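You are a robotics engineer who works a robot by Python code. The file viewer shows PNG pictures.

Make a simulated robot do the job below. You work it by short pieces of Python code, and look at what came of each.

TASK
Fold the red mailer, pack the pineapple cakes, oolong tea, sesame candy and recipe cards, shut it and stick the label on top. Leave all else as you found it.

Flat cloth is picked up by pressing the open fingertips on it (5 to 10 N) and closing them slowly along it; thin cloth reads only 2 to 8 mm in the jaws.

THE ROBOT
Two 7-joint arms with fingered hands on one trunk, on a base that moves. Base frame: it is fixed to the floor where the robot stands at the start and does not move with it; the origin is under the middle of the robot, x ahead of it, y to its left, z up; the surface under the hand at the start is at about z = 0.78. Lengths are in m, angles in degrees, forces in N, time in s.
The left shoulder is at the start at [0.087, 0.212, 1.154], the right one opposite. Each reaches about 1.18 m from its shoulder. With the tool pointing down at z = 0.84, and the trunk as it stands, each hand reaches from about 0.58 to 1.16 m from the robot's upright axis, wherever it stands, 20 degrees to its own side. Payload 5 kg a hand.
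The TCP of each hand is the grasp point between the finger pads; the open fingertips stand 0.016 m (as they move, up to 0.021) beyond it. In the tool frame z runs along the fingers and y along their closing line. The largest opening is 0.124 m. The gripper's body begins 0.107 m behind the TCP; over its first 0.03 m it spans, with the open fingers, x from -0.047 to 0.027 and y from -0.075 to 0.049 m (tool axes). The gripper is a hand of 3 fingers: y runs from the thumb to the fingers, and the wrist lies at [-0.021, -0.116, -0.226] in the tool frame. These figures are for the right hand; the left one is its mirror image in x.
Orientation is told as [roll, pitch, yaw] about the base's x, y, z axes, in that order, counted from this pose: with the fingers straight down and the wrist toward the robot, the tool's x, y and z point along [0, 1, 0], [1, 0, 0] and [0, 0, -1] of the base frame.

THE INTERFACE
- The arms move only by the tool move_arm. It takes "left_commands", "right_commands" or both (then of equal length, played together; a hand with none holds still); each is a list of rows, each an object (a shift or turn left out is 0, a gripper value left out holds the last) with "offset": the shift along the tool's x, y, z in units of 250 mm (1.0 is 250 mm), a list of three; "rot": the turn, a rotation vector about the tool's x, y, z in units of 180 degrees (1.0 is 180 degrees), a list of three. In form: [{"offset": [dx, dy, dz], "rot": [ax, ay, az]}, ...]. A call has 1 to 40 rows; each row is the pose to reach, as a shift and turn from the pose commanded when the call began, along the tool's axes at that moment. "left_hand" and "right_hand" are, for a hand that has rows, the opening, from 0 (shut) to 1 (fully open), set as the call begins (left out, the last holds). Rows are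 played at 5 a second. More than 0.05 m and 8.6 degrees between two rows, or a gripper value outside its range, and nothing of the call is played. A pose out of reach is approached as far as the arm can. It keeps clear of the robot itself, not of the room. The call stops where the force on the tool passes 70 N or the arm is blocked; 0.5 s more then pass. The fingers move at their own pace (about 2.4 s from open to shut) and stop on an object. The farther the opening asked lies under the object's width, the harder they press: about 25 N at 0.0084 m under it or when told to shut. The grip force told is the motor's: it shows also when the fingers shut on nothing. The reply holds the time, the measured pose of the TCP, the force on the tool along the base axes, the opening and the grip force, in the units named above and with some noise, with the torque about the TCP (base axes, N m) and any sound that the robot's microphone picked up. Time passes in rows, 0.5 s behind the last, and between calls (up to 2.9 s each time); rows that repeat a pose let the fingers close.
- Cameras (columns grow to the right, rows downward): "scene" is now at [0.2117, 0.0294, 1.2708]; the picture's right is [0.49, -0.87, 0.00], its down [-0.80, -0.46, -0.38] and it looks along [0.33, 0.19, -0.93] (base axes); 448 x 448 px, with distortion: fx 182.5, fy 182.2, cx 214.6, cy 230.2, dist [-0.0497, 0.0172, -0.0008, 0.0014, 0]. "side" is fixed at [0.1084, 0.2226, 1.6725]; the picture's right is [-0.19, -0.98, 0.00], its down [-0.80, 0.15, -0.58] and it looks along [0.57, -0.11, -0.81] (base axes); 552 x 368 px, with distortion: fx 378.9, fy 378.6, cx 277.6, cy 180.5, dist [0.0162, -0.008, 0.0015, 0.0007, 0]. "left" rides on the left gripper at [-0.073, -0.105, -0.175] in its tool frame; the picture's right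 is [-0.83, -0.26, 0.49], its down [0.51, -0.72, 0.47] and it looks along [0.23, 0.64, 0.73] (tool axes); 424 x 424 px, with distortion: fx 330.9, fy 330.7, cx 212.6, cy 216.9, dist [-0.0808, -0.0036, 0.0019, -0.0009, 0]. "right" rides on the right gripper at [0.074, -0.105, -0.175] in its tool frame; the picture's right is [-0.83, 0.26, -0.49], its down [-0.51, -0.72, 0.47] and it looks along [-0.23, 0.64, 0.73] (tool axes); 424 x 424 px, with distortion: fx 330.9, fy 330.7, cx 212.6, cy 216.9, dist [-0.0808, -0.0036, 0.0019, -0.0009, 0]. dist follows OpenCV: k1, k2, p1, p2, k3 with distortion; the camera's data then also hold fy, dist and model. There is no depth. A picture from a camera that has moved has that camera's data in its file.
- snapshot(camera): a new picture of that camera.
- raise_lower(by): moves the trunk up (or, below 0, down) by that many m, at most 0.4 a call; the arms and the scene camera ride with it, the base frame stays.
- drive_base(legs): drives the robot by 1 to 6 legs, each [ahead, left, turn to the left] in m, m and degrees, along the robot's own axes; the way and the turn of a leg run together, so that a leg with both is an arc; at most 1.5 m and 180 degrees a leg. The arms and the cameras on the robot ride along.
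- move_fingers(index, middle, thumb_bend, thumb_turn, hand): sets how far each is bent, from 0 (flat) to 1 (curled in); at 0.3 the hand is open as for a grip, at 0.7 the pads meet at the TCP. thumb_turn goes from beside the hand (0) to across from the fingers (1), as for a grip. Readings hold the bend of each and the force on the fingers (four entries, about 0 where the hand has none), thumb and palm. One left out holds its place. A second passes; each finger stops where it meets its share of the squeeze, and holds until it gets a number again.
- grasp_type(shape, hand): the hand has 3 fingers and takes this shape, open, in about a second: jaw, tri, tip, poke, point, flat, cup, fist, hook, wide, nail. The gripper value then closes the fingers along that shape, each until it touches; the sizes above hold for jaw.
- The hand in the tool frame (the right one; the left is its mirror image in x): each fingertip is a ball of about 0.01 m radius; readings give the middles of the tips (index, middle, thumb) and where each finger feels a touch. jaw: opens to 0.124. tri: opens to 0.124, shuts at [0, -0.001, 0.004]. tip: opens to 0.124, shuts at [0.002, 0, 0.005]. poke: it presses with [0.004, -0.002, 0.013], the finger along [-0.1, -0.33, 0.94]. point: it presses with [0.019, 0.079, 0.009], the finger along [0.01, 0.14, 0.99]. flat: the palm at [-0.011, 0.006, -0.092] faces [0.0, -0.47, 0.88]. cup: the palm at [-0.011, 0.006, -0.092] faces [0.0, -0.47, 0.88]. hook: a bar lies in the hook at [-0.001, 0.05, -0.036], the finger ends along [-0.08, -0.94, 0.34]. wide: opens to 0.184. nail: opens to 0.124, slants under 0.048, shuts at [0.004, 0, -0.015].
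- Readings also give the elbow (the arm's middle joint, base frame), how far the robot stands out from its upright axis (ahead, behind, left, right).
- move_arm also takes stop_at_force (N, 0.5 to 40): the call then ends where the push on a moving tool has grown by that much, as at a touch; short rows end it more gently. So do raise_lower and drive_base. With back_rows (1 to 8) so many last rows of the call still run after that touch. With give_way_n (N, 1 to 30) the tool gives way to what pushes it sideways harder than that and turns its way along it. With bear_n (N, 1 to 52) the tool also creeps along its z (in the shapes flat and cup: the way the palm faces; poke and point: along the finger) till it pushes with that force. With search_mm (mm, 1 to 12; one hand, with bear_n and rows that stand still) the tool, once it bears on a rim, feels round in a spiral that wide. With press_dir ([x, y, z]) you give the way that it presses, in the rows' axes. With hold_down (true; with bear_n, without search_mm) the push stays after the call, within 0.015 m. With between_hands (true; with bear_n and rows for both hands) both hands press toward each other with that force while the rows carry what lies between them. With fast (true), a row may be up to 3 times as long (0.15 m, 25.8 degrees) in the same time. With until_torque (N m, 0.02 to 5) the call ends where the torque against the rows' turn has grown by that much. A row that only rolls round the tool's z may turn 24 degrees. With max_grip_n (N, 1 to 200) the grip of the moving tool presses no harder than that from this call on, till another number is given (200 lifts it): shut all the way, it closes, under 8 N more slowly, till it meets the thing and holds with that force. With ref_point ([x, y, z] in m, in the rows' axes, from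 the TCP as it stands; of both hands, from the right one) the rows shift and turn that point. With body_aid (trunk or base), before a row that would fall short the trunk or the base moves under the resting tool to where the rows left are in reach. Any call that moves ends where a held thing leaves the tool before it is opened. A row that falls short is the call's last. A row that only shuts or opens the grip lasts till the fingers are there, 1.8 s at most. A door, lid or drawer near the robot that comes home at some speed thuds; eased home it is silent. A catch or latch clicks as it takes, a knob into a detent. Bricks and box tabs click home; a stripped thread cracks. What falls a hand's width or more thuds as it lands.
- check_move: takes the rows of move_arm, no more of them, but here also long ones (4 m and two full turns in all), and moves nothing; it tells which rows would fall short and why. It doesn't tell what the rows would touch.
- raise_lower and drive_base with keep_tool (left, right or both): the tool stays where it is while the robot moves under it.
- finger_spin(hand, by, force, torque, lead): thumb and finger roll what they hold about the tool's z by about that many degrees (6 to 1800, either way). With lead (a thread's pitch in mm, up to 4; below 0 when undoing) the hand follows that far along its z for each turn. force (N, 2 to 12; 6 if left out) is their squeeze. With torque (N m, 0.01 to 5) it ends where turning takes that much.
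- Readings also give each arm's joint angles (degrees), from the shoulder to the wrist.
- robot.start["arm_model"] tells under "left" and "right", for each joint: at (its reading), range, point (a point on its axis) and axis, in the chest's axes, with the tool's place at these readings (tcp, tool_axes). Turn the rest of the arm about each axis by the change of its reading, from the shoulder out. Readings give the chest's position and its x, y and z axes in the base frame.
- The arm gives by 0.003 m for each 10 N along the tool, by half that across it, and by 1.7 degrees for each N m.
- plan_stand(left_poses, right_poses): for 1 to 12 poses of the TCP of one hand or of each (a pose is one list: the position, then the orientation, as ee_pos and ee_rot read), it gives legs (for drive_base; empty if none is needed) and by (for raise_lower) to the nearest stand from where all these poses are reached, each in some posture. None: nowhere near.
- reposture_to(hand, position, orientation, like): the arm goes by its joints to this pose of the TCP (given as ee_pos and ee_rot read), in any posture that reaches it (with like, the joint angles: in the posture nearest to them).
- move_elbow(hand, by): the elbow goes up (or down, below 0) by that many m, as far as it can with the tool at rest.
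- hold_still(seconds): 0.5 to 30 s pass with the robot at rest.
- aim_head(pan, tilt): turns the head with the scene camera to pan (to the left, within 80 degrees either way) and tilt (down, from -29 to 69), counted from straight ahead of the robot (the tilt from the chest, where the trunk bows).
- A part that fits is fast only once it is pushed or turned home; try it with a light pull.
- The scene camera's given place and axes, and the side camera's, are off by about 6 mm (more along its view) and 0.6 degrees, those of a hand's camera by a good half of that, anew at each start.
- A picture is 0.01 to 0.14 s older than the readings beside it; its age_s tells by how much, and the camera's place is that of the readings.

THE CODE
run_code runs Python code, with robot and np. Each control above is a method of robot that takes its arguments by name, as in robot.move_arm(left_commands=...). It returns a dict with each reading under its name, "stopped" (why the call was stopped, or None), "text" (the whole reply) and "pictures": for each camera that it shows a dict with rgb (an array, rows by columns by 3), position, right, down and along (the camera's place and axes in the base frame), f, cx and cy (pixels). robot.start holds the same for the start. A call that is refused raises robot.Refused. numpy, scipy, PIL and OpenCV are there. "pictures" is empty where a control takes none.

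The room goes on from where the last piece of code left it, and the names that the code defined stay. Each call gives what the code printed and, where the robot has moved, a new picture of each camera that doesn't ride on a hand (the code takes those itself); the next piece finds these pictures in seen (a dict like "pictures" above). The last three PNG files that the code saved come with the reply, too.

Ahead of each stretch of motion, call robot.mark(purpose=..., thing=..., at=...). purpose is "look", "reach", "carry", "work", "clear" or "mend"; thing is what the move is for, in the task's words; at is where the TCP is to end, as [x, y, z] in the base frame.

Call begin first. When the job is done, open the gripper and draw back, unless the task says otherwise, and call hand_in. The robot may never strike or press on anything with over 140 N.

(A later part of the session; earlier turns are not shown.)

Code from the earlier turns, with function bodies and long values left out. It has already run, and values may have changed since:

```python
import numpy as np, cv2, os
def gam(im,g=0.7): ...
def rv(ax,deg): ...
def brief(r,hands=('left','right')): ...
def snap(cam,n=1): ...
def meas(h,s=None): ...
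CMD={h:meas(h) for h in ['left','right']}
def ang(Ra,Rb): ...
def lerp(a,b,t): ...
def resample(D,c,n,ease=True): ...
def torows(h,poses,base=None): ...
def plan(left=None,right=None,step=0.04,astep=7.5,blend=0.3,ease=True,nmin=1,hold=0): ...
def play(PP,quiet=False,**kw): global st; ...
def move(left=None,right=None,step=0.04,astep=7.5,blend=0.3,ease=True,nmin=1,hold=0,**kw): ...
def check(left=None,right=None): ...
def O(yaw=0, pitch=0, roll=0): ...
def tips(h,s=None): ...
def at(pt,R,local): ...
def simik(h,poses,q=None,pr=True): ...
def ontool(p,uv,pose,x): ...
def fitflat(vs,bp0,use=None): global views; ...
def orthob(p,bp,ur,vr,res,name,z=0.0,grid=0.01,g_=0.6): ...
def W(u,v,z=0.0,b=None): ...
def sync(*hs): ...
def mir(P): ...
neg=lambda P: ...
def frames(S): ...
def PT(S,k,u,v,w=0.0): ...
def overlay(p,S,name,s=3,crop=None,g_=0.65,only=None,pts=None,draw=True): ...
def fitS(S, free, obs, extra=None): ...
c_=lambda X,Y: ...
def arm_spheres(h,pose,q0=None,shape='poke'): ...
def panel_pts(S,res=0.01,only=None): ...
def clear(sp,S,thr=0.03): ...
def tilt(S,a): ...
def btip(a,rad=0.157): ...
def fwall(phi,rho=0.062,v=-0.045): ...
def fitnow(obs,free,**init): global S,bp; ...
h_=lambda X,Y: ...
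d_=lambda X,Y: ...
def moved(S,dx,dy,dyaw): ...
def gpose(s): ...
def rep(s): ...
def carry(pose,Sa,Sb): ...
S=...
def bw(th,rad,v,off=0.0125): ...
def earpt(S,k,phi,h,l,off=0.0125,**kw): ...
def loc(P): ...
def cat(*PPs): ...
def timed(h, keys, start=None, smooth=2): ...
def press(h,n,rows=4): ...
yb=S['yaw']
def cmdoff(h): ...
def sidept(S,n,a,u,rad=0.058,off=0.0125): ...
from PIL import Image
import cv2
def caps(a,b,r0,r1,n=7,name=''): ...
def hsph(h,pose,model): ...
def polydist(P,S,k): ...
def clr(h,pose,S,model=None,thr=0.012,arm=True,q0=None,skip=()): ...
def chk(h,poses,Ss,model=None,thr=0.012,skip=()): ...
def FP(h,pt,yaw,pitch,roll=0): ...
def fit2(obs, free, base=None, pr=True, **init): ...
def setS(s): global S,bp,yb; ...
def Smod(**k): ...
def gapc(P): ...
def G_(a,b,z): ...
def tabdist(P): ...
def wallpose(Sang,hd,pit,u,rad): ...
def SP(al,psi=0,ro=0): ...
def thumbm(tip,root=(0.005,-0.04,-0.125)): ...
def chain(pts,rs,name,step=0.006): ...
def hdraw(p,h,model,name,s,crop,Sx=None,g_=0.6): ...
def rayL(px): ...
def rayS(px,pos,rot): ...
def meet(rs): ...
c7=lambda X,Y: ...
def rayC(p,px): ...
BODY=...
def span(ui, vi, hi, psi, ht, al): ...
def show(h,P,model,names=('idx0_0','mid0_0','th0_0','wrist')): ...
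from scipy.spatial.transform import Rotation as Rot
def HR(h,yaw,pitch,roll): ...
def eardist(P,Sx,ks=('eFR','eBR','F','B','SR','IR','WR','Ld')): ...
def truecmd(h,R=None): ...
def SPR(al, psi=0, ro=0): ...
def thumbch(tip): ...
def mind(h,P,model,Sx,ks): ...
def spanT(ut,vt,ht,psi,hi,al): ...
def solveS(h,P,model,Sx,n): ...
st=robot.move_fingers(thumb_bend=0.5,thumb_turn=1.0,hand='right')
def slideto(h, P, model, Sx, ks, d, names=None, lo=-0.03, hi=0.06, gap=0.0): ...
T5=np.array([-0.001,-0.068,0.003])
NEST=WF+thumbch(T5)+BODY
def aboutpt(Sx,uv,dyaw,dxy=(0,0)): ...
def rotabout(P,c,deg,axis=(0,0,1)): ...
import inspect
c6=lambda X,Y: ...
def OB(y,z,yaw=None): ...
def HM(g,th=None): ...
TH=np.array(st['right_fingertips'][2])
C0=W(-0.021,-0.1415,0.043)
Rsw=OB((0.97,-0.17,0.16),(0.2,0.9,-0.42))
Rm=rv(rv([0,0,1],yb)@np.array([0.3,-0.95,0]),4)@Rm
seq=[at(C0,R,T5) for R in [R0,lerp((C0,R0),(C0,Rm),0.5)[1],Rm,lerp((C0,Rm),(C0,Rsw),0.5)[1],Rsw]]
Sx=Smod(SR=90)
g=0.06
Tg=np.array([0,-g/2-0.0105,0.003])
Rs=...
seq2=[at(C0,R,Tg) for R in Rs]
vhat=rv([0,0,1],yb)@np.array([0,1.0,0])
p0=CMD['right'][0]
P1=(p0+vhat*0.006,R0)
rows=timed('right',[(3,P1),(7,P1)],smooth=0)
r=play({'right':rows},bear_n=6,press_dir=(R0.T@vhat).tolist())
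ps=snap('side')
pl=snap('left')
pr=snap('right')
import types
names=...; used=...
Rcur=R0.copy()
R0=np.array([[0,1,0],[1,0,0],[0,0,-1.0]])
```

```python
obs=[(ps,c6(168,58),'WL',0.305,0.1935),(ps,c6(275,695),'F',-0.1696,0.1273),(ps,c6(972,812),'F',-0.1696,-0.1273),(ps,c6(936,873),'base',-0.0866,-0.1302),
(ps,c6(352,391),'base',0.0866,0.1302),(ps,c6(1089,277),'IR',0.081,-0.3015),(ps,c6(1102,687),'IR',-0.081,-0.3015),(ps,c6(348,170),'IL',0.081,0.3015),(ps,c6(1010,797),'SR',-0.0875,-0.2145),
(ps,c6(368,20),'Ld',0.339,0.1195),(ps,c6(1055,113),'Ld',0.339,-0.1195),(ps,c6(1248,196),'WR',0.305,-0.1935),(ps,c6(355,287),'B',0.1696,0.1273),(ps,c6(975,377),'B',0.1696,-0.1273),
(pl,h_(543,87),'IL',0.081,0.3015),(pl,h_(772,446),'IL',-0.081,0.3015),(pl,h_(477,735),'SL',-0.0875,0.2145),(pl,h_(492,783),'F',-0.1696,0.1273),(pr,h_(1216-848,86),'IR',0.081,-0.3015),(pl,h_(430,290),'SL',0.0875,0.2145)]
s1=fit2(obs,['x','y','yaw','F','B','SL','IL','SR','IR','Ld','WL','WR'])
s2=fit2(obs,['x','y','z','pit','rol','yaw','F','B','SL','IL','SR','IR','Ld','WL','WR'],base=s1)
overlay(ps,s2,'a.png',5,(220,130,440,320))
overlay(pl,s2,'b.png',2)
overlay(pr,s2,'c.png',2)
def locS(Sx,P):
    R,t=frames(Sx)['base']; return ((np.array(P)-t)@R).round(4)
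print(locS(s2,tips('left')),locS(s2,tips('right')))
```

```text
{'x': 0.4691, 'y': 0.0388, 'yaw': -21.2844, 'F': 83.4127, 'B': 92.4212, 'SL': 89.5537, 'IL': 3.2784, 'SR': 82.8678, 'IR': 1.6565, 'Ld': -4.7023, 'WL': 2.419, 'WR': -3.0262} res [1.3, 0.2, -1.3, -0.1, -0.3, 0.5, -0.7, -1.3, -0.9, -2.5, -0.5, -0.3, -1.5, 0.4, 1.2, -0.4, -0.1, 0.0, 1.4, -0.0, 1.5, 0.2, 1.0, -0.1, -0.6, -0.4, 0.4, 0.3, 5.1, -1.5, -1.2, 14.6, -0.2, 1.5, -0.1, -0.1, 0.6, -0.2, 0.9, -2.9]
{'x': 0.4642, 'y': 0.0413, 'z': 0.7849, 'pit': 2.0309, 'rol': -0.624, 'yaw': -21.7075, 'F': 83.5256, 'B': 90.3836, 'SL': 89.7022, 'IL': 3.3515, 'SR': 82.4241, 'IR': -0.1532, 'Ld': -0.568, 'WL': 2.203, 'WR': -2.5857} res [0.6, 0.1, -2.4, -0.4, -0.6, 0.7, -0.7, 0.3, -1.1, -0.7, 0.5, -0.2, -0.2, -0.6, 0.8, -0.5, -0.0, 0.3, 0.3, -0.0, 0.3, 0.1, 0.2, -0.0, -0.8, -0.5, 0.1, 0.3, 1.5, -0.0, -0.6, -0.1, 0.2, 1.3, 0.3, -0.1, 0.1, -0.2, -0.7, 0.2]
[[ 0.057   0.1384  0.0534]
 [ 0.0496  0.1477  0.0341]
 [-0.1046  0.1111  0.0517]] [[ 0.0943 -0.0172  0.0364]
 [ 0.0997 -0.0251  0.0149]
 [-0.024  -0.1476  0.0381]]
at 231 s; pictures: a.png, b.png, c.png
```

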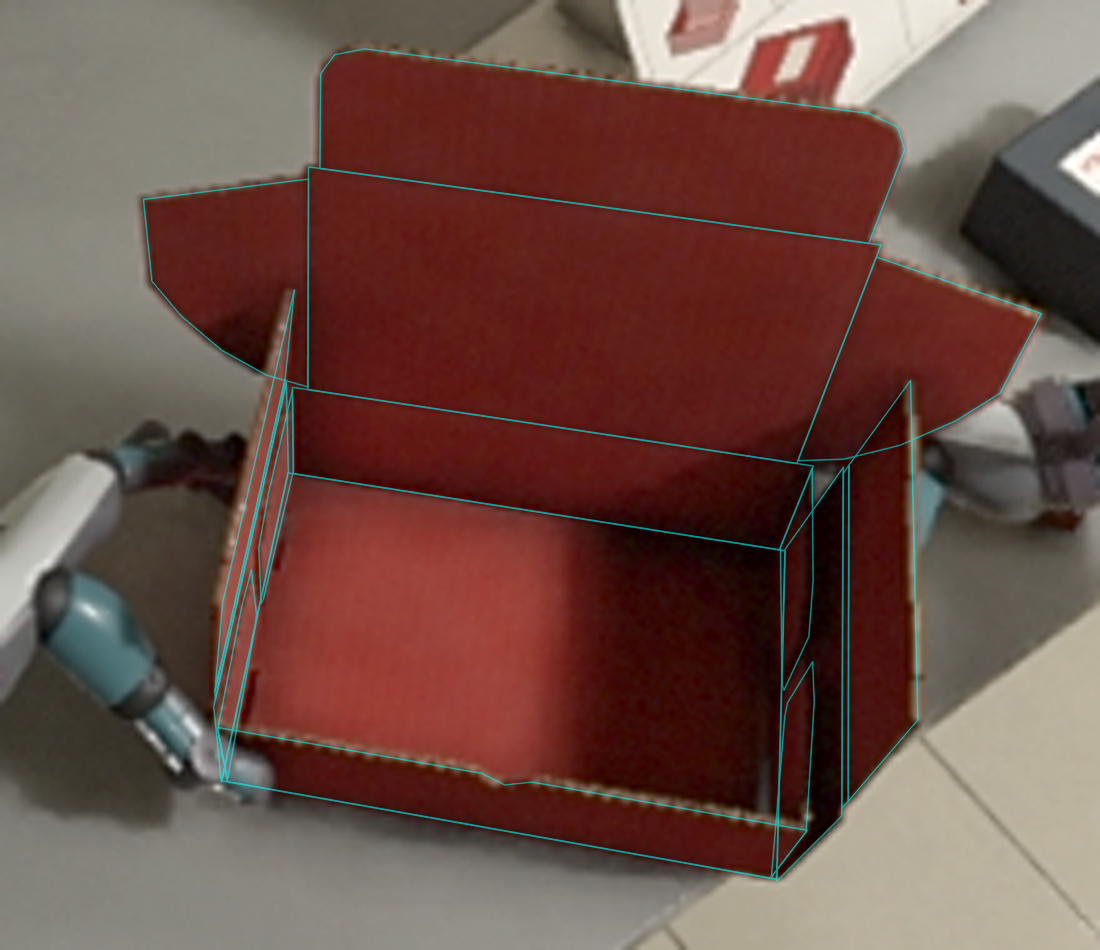

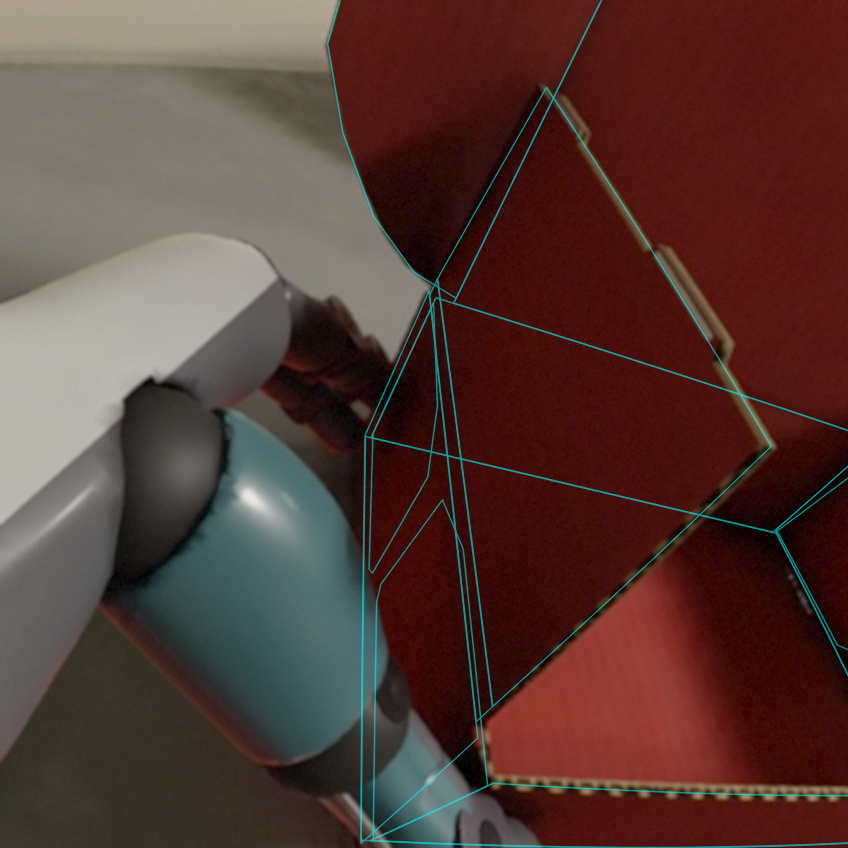

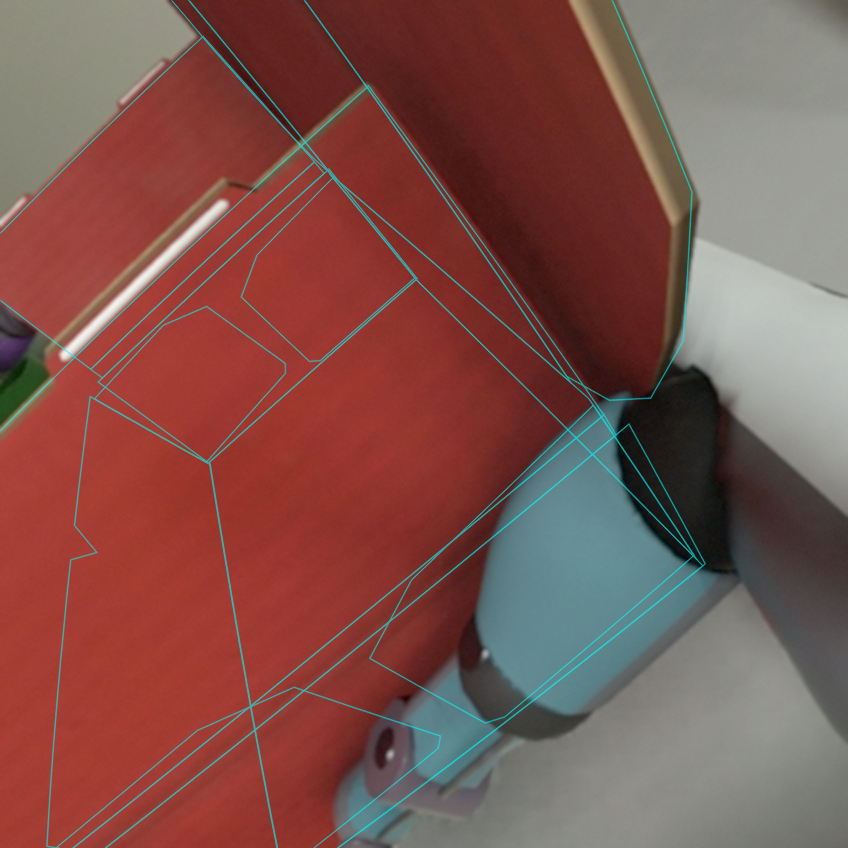

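```python
setS(dict(s2,pit=0,rol=0,z=0.7825))
vhat=rv([0,0,1],yb)@np.array([0,1.0,0]); uhat=rv([0,0,1],yb)@np.array([1.0,0,0])
robot.mark(purpose='work',thing='red mailer: hold the front wall upright',at=CMD['left'][0].tolist())
r=play({'left':[CMD['left']]*2},left_hand=0.765)
pr_,Rcur=CMD['right']
P1=(pr_+vhat*0.008,Rcur)
robot.mark(purpose='work',thing='red mailer: press the right side wall up against the ears',at=P1[0].tolist())
r=play({'right':timed('right',[(3,P1),(7,P1)],smooth=0)},bear_n=11,press_dir=(Rcur.T@vhat).tolist())
brief(r,['left'])
CMD['right']=(truecmd('right',Rcur)[0],Rcur)
print(loc(tips('left')),loc(tips('right')),r['right_fingertips'],r['left_fingertips'],r['right_touch'],r['left_touch'],r.get('right_mean force'),r.get('left_mean force'))
def look3():
    global ps,pl,pr
    ps=snap('side'); pl=snap('left'); pr=snap('right')
    overlay(ps,S,'a.png',6,(220,160,430,320),draw=False)
    Image.fromarray(np.hstack([cv2.resize(gam(pl['rgb'],0.65),None,fx=2,fy=2,interpolation=cv2.INTER_CUBIC),cv2.resize(gam(pr['rgb'],0.65),None,fx=2,fy=2,interpolation=cv2.INTER_CUBIC)])).save('c.png')
look3()
```

```text
t 231.8 stopped: None
left pos [0.4903, 0.1663, 0.8318] rot [-52.9, 2.5, -9.6] F [0.6, 4.1, 0.0] T [-0.05, 0.04, 0.2] gap 0.1411 gf 0.1 ff [3.4, 0.0, 0.1, 0.1, 2.1, 0.0] 
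   q [50.1, 40.7, -59.9, 92.6, 79.3, -25.7, 34.2] elbow [0.0777, 0.6544, 1.0434]
  >> left joints allow a turn about the tool's z of: [0.0, -160.0]
t 233.8 stopped: None
right pos [0.4551, -0.0426, 0.8176] rot [65.4, 9.1, 30.5] F [-2.6, -8.6, 0.1] T [0.33, -0.06, -0.41] gap 0.161 gf 4.4 ff [1.7, 0.0, 0.1, 0.0, 7.0, 0.0] 
   q [41.1, 39.1, -33.9, 71.0, 113.6, -68.9, -9.4] elbow [0.0477, -0.3457, 1.0133]
  >> right joints allow a turn about the tool's z of: [150.0, -70.0]
t 233.8 stopped: None
left pos [0.4923, 0.1678, 0.8318] rot [-52.9, 2.4, -9.1] F [2.7, 8.6, -2.4] T [-0.04, 0.02, 0.51] gap 0.1422 gf 0.1 ff [7.3, 0.0, 0.1, 0.0, 3.1, 0.0] 
   q [50.0, 40.8, -59.8, 92.7, 78.6, -25.5, 35.1] elbow [0.0815, 0.6524, 1.0442]
  >> right joints allow a turn about the tool's z of: [150.0, -70.0]
[[ 0.059  0.142  0.053]
 [ 0.055  0.154  0.033]
 [-0.1    0.112  0.054]] [[ 0.097 -0.009  0.035]
 [ 0.101 -0.017  0.013]
 [-0.02  -0.139  0.041]] [[0.0087, 0.1015, -0.0198], [-0.0147, 0.1015, -0.0183], [-0.0051, -0.0716, 0.0011]] [[-0.0084, 0.0802, -0.0014], [0.0156, 0.0807, 0.0004], [0.0, -0.0809, -0.0025]] [[0.0109, 0.0973, -0.0139], None, [0.02, -0.0248, -0.1158]] [[-0.0131, 0.0822, 0.0053], None, [-0.0012, -0.072, -0.0029]] [-1.9, -7.87, 0.2] [1.75, 7.89, -1.08]
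at 234 s; pictures: scene, side, a.png, c.png
```

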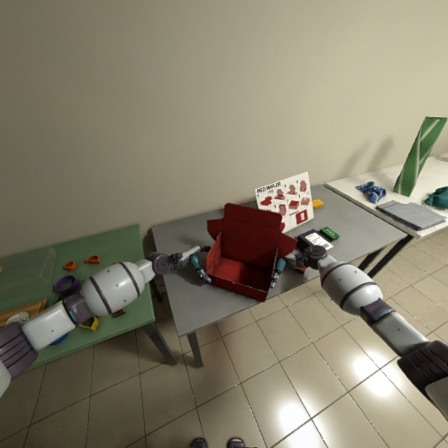

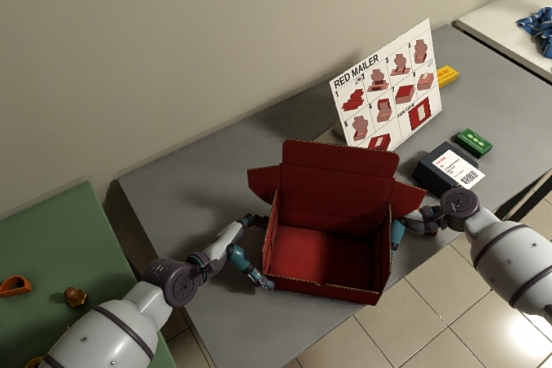

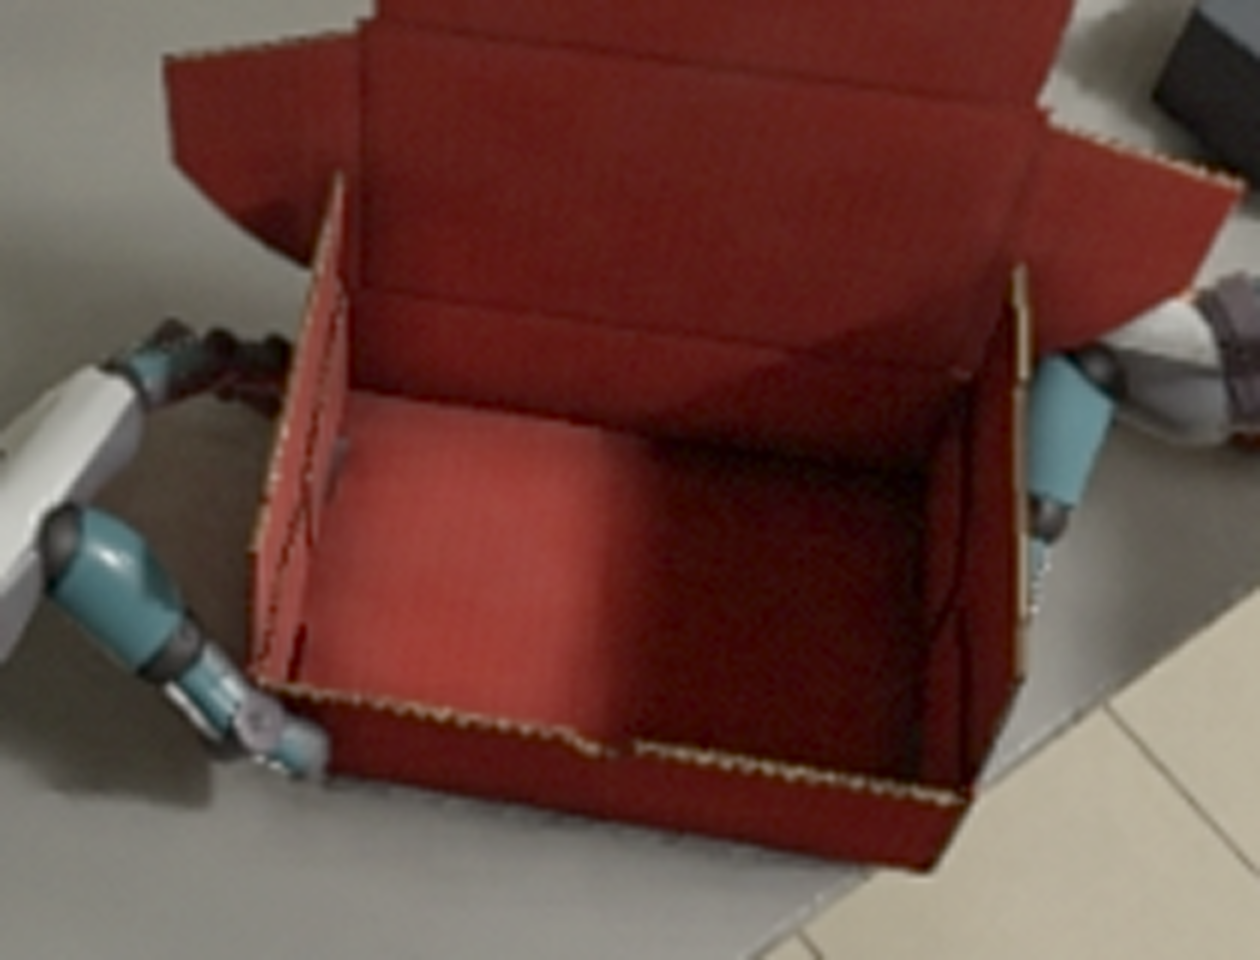

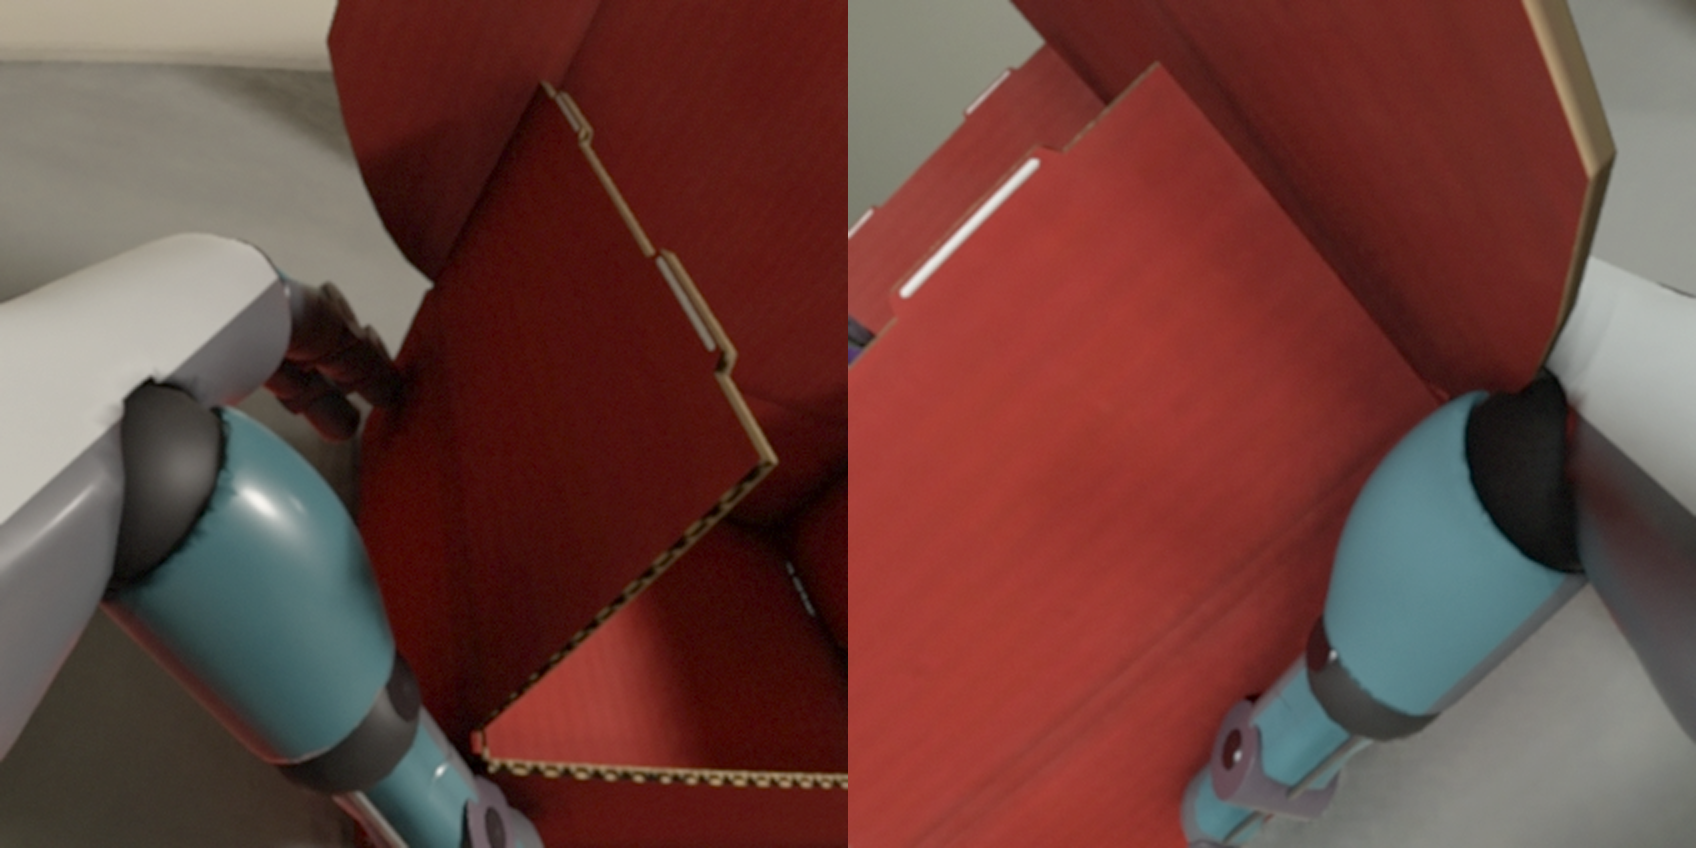

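```python
pr_,Rcur=CMD['right']
Cth=pr_+Rcur@T5
print(loc(Cth))
Ra=rv(uhat,6)@Rcur
Rb_=rv([0,0,1],-27)@rv(uhat,5)@Rcur
Rsw=OB((0.97,-0.17,0.14),(0.2,0.9,-0.40))
ks=[(0,Rcur,0),(3,Ra,0.006),(8,Rb_,0.006),(13,Rsw,0.002)]
rows=[]
for (k0,Ra0,d0),(k1,Ra1,d1) in zip(ks[:-1],ks[1:]):
    for i in range(k1-k0):
        f=(i+1)/(k1-k0); R=lerp((Cth,Ra0),(Cth,Ra1),f)[1]; rows.append(at(Cth+vhat*(d0+(d1-d0)*f),R,T5))
rows+=[rows[-1]]*2
print([round(ang(a[1],b[1]),1) for a,b in zip(rows[:-1],rows[1:])])
chk('right',rows[::2],Smod(SR=90,F=87),NEST,thr=0.01)
robot.mark(purpose='reach',thing='red mailer: bring the fingers round to the right inner wall',at=rows[-1][0].tolist())
r=play({'right':rows},bear_n=11,press_dir=(Rcur.T@vhat).tolist())
brief(r,['left'])
CMD['right']=(truecmd('right',Rsw)[0],Rsw)
print(loc(tips('left')),loc(tips('right')),r['right_fingertips'],r['left_fingertips'],r['right_touch'],r['left_touch'],r.get('right_mean force'),r.get('left_mean force'))
look3()
```

```text
[[-0.022 -0.132  0.044]]
[np.float64(2.0), np.float64(2.0), np.float64(5.4), np.float64(5.4), np.float64(5.4), np.float64(5.4), np.float64(5.4), np.float64(7.7), np.float64(7.7), np.float64(7.7), np.float64(7.7), np.float64(7.7), np.float64(0.0), np.float64(0.0)]
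0 [ 0.455 -0.038  0.82 ] [ 41  38 -33  70 115 -70 -11]  {'base': ('mid0_0', 0.0098), 'B': ('idx0_0', -0.0036), 'Ld': ('palm', 0.0009), 'eFR': ('th0_0', -0.0112), 'SR': ('th0_1', -0.0109), 'eBR': ('th1_0', -0.0067), 'TR': ('th2_3', 0.0008), 'IR': ('palm', 0.0012), 'WR': ('th3_4', -0.011)}
1 [ 0.456 -0.034  0.824] [ 40  37 -32  69 117 -71 -15]  {'B': ('idx0_0', -0.0035), 'Ld': ('palm', 0.0008), 'eFR': ('th0_2', -0.0112), 'SR': ('th0_3', -0.0122), 'eBR': ('th1_1', -0.0096), 'TR': ('th2_3', -0.0004), 'IR': ('palm', 0.0011), 'WR': ('th3_4', -0.0097)}
2 [ 0.461 -0.045  0.823] [ 34  40 -28  76 117 -59 -10]  {'B': ('palm', 0.0062), 'Ld': ('palm', 0.0074), 'WR': ('palm', -0.0057), 'eFR': ('th0_2', -0.0112), 'SR': ('th0_2', -0.0113), 'eBR': ('th1_0', -0.0049), 'TR': ('palm', 0.0055), 'IR': ('palm', 0.0055)}
3 [ 0.464 -0.058  0.823] [ 28  42 -26  82 116 -48  -4]  {'WR': ('palm', 0.0006), 'SR': ('th0_1', -0.0108), 'eFR': ('th0_1', -0.0112), 'eBR': ('th0_4', -0.0004)}
4 [ 0.464 -0.074  0.826] [ 21  45 -23  90 112 -32   1]  {'WR': ('idx2_10', 0.0046), 'eFR': ('th0_1', -0.0105), 'SR': ('th0_1', -0.0109), 'eBR': ('th0_4', 0.0058)}
5 [ 0.46  -0.092  0.832] [ 15  49 -25  99 104  -9  11]  {'eFR': ('th0_0', -0.0096), 'SR': ('th0_0', -0.009)}
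6 [ 0.451 -0.108  0.838] [ 21  59 -45 106 118  23   5]  {'eFR': ('th0_0', -0.0112), 'SR': ('th0_0', -0.0106)}
7 [ 0.451 -0.108  0.838] [ 21  59 -45 106 118  23   5]  {'eFR': ('th0_0', -0.0112), 'SR': ('th0_0', -0.0106)}
t 235.5 stopped: stopped in row 6 (right hand): the held thing left the tool; the commanded pose is now the measured one
right pos [0.4587, -0.0429, 0.8222] rot [68.5, 5.1, 25.7] F [-3.1, -3.5, 0.3] T [0.0, 0.02, 0.14] gap 0.1622 gf 1.5 ff [0.0, 0.1, 0.1, 0.0, 4.2, 0.1] 
   q [36.9, 38.5, -29.4, 72.6, 116.5, -65.1, -11.2] elbow [0.0249, -0.3425, 1.0003]
  >> right joints allow a turn about the tool's z of: [160.0, -70.0]
  >> stopped in row 6 (right hand): the held thing left the tool; the commanded pose is now the measured one
t 235.5 stopped: stopped in row 6 (right hand): the held thing left the tool; the commanded pose is now the measured one
left pos [0.4956, 0.1693, 0.8322] rot [-53.1, 2.5, -8.8] F [3.6, 3.7, 0.1] T [-0.04, 0.01, 0.27] gap 0.1415 gf 0.1 ff [4.3, 0.0, 0.0, 0.1, 1.0, 0.0] 
   q [50.0, 40.8, -59.7, 92.6, 78.1, -25.4, 35.7] elbow [0.0783, 0.6562, 1.0427]
  >> right joints allow a turn about the tool's z of: [160.0, -70.0]
  >> stopped in row 6 (right hand): the held thing left the tool; the commanded pose is now the measured one
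[[ 0.059  0.142  0.055]
 [ 0.058  0.157  0.033]
 [-0.095  0.114  0.056]] [[ 0.105 -0.015  0.047]
 [ 0.11  -0.021  0.024]
 [-0.023 -0.136  0.04 ]] [[0.0101, 0.1009, -0.019], [-0.0147, 0.1015, -0.0183], [-0.0064, -0.074, 0.0001]] [[-0.0104, 0.0775, -0.0004], [0.0156, 0.0807, 0.0004], [-0.0018, -0.0786, -0.002]] [None, None, [-0.0032, -0.0672, 0.0062]] [[-0.0142, 0.0763, 0.006], None, [-0.0038, -0.0688, -0.0005]] None None
at 235 s; pictures: scene, side, a.png, c.png
```

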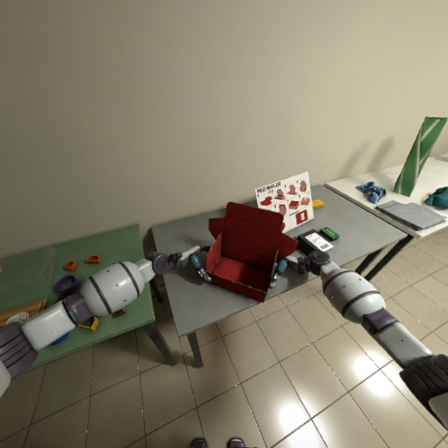

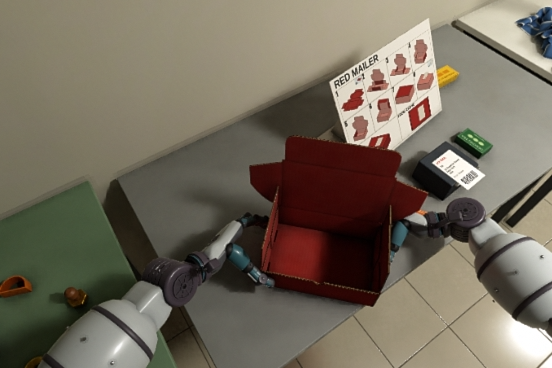

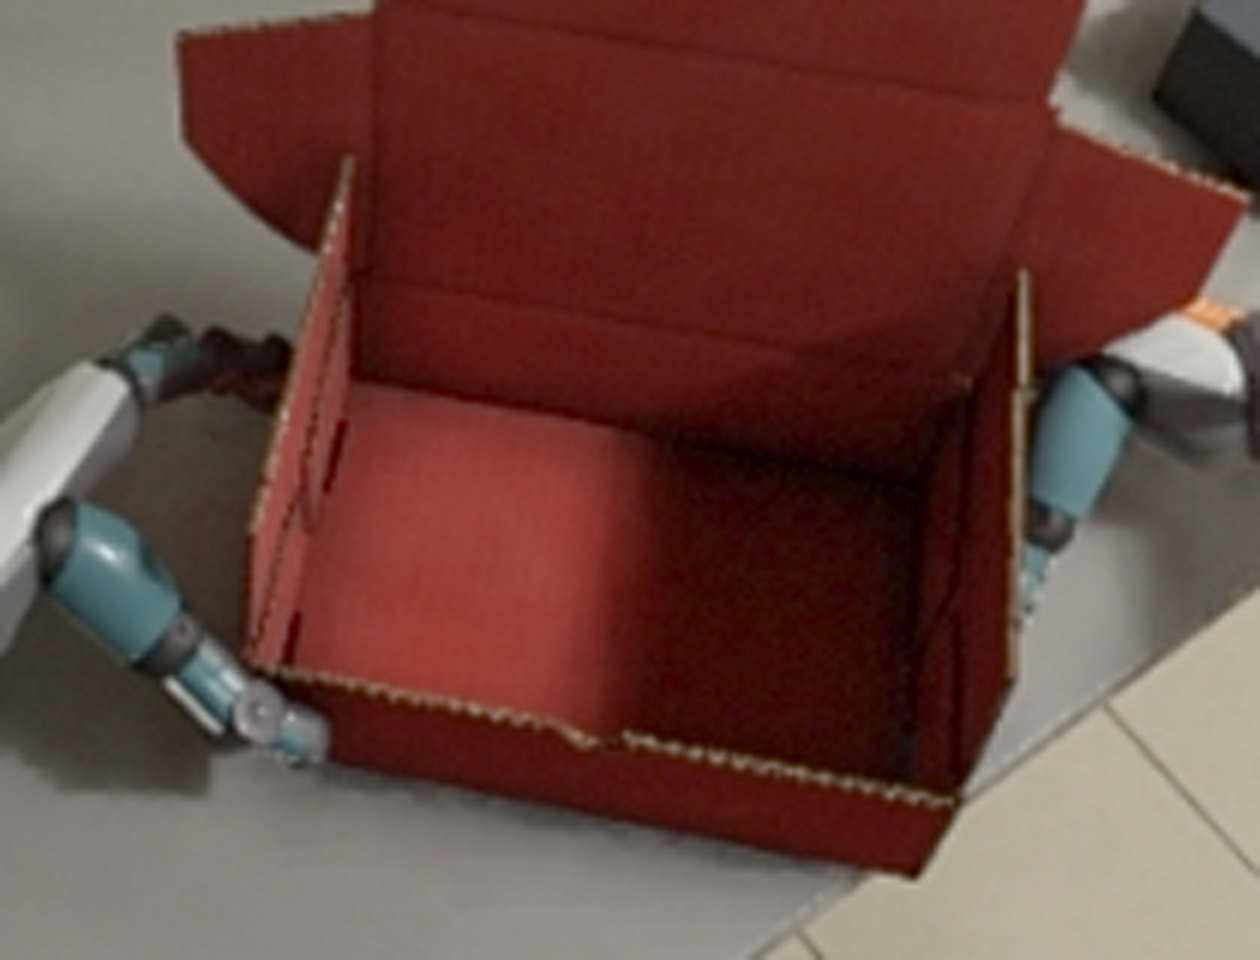

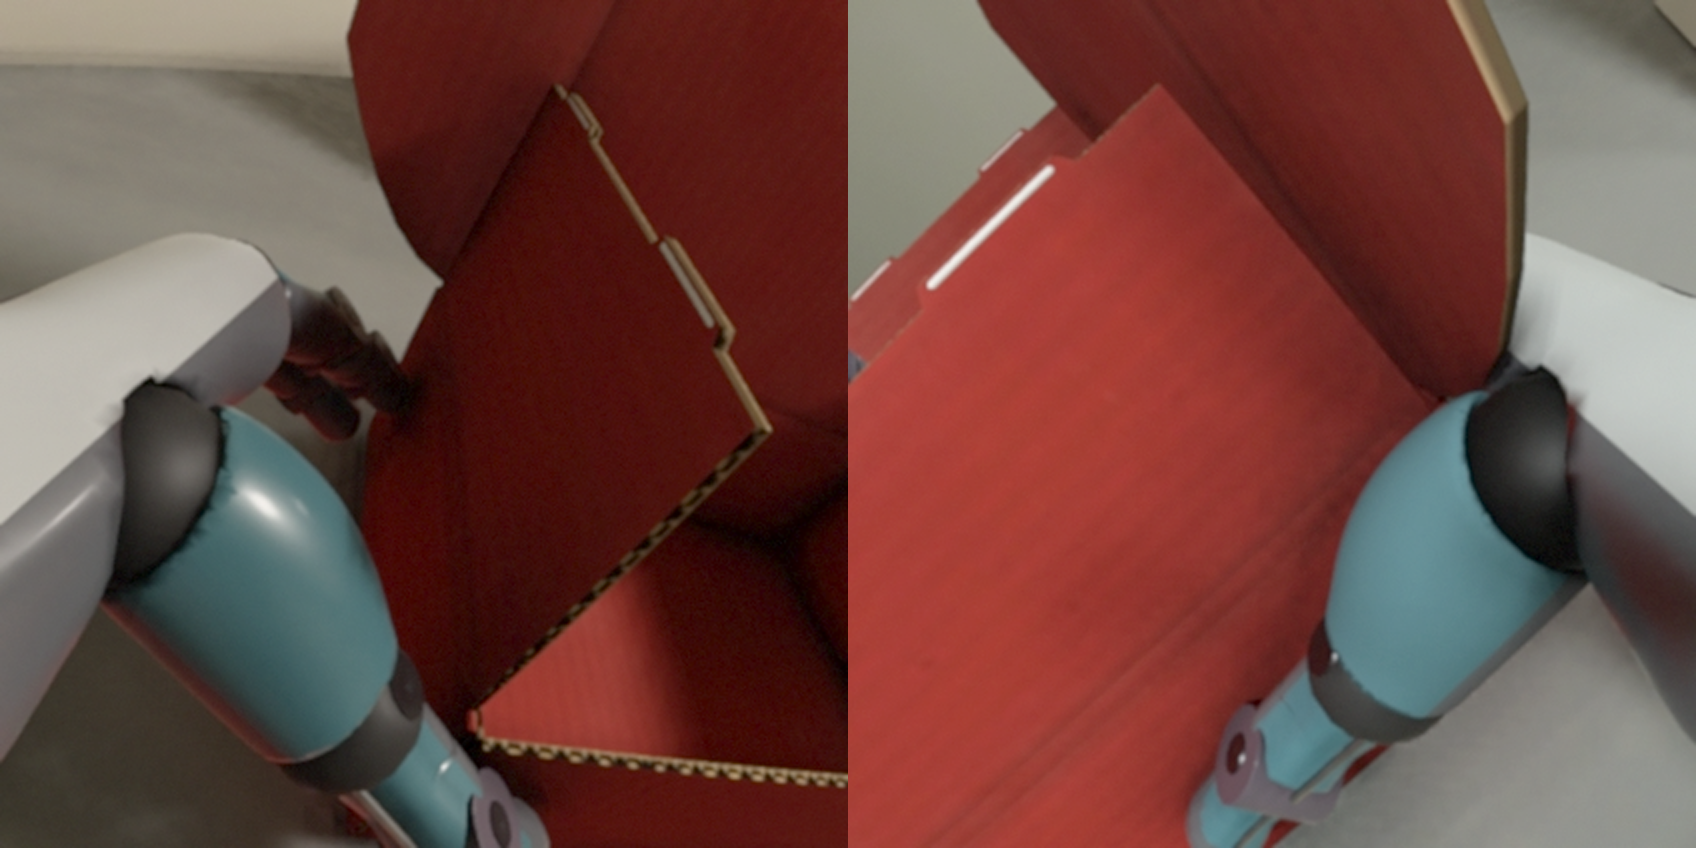

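```python
obs=[(ps,c6(177,38),'WL',0.305,0.1935),(ps,c6(272,672),'F',-0.1696,0.1273),(ps,c6(958,803),'F',-0.1696,-0.1273),(ps,c6(916,880),'base',-0.0866,-0.1302),
(ps,c6(350,381),'base',0.0866,0.1302),(ps,c6(1023,270),'IR',0.081,-0.3015),(ps,c6(1013,678),'IR',-0.081,-0.3015),(ps,c6(350,158),'IL',0.081,0.3015),
(ps,c6(1058,105),'Ld',0.339,-0.1195),(ps,c6(1250,198),'WR',0.305,-0.1935),(ps,c6(357,273),'B',0.1696,0.1273),(ps,c6(968,381),'B',0.1696,-0.1273),
(pl,h_(555,88),'IL',0.081,0.3015),(pl,h_(770,430),'IL',-0.081,0.3015),(pl,h_(472,715),'SL',-0.0875,0.2145),(pl,h_(485,743),'F',-0.1696,0.1273),(pr,h_(1158-848,86),'IR',0.081,-0.3015),(pl,h_(443,287),'SL',0.0875,0.2145)]
s2=fit2(obs,['x','y','z','pit','rol','yaw','F','B','SL','IL','SR','IR','Ld','WL','WR'],base=s2,SR=89)
print(locS(s2,tips('left')),locS(s2,tips('right')))
setS(dict(s2,pit=0,rol=0,z=0.7825))
vhat=rv([0,0,1],yb)@np.array([0,1.0,0]); uhat=rv([0,0,1],yb)@np.array([1.0,0,0])
CMD['right']=truecmd('right'); CMD['left']=truecmd('left')
for h in CMD: print(h,CMD[h][0],meas(h)[0],ang(CMD[h][1],meas(h)[1]))
```

```text
{'x': 0.4666, 'y': 0.0428, 'z': 0.7844, 'pit': 2.1168, 'rol': -0.3008, 'yaw': -22.8804, 'F': 86.4127, 'B': 89.7076, 'SL': 89.797, 'IL': 3.8742, 'SR': 86.0957, 'IR': 9.9665, 'Ld': -1.4105, 'WL': 3.0647, 'WR': -1.0401} res [0.5, 0.1, -2.8, -0.7, -0.1, 0.4, 0.7, -0.6, -0.7, -0.5, 0.1, -0.2, 0.0, -1.1, 1.5, 0.0, 0.2, 0.0, 0.1, -0.0, -0.7, 0.1, 1.1, -0.1, 3.4, 0.0, -0.6, -0.3, 0.5, 1.9, 0.0, -0.0, 0.0, 0.1, -1.7, -0.4]
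[[ 0.0524  0.1407  0.0557]
 [ 0.0518  0.1559  0.0343]
 [-0.1006  0.109   0.0507]] [[ 0.1022 -0.0151  0.0488]
 [ 0.1084 -0.0217  0.0257]
 [-0.0228 -0.1394  0.0368]]
left [0.49299037 0.16775892 0.83216103] [0.4956 0.1693 0.8322] 3.091252241860743
right [ 0.4582084  -0.04294566  0.82354974] [ 0.4587 -0.0429  0.8222] 1.3536460200652394
at 235 s; pictures: scene, side
```

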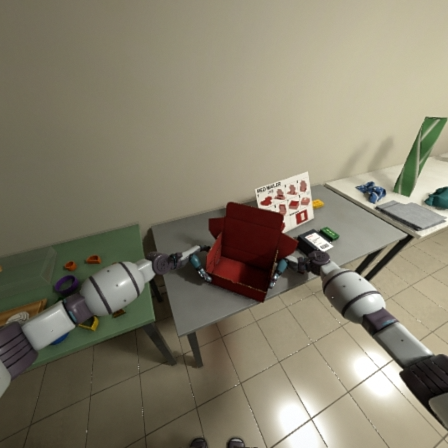

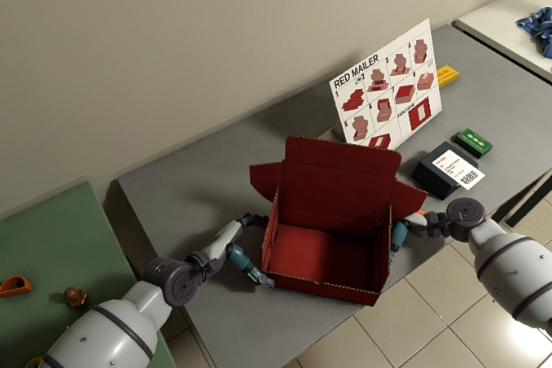

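```python
for h in ('left','right'):
    R_=meas(h)[1]; CMD[h]=(truecmd(h,R_)[0],R_)
pr_,Rcur=CMD['right']
Cth=pr_+Rcur@T5
print(loc(Cth))
Rb_=rv([0,0,1],-22)@Rcur
Rsw=OB((0.97,-0.17,0.14),(0.2,0.9,-0.40))
ks=[(0,Rcur,0),(1,rv([0,0,1],-3)@Rcur,0.002),(4,Rb_,0.002),(9,Rsw,-0.002)]
def pivrows(C,ks,tip):
    rows=[]
    for (k0,Ra0,d0),(k1,Ra1,d1) in zip(ks[:-1],ks[1:]):
        for i in range(k1-k0):
            f=(i+1)/(k1-k0); R=lerp((C,Ra0),(C,Ra1),f)[1]; rows.append(at(C+vhat*(d0+(d1-d0)*f),R,tip))
    return rows
rows=pivrows(Cth,ks,T5); rows+=[rows[-1]]
print([round(float(ang(a[1],b[1])),1) for a,b in zip(rows[:-1],rows[1:])])
robot.mark(purpose='reach',thing='red mailer: bring the fingers round to the right inner wall',at=rows[-1][0].tolist())
r=play({'right':rows},bear_n=7,press_dir=(Rcur.T@vhat).tolist())
brief(r,['left'])
def resync(h):
    R_=meas(h)[1]; CMD[h]=(truecmd(h,R_)[0],R_)
if r['stopped']: resync('right')
else: CMD['right']=(truecmd('right',Rsw)[0],Rsw)
def rep():
    print('L',loc(tips('left')).tolist(),'R',loc(tips('right')).tolist()); print(st['right_fingertips'],st['right_bend'],st['right_touch'],st['left_fingertips'],st['left_touch'])
rep(); look3()
```

```text
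[[-0.021 -0.132  0.045]]
[6.3, 6.3, 6.3, 7.8, 7.8, 7.8, 7.8, 7.8, 0.0]
t 237.8 stopped: None
right pos [0.4699, -0.0779, 0.8357] rot [65.5, -3.2, -17.9] F [-8.3, -10.1, -1.8] T [-0.16, 0.04, 0.93] gap 0.1677 gf 6.3 ff [0.0, 0.0, 0.1, 0.1, 12.8, 0.1] 
   q [18.9, 51.2, -31.4, 99.5, 89.0, -5.0, 28.4] elbow [-0.0913, -0.4208, 1.0307]
  >> right hand out of reach, approached as far as the arm can: row 8 (row 8: the arm can't take that pose from this posture; short by 0.009 m and 7.0 degrees)
  >> right joints allow a turn about the tool's z of: [0.0, 0.0]
t 237.8 stopped: None
left pos [0.4976, 0.1738, 0.835] rot [-53.1, 2.3, -7.7] F [8.4, 10.2, 0.0] T [-0.08, 0.0, 0.87] gap 0.1402 gf 0.0 ff [12.2, 0.0, 0.0, 0.0, 1.6, 0.0] 
   q [49.8, 41.0, -59.4, 92.8, 76.5, -24.9, 37.7] elbow [0.0767, 0.6533, 1.0404]
  >> right hand out of reach, approached as far as the arm can: row 8 (row 8: the arm can't take that pose from this posture; short by 0.009 m and 7.0 degrees)
  >> right joints allow a turn about the tool's z of: [0.0, 0.0]
L [[0.059, 0.151, 0.056], [0.053, 0.162, 0.037], [-0.101, 0.114, 0.058]] R [[0.151, -0.114, 0.076], [0.153, -0.124, 0.053], [-0.028, -0.124, 0.039]]
[[0.0101, 0.1009, -0.019], [-0.0147, 0.1015, -0.0183], [-0.0123, -0.0794, -0.0027]] [0.15, 0.16, 0.16, 1.0] [None, None, [-0.0096, -0.0786, 0.0031]] [[-0.0077, 0.0831, -0.0015], [0.0156, 0.0807, 0.0004], [-0.0003, -0.0812, -0.003]] [[-0.0119, 0.0803, 0.0037], None, [-0.0069, -0.0577, -0.0411]]
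at 238 s; pictures: scene, side, a.png, c.png
```

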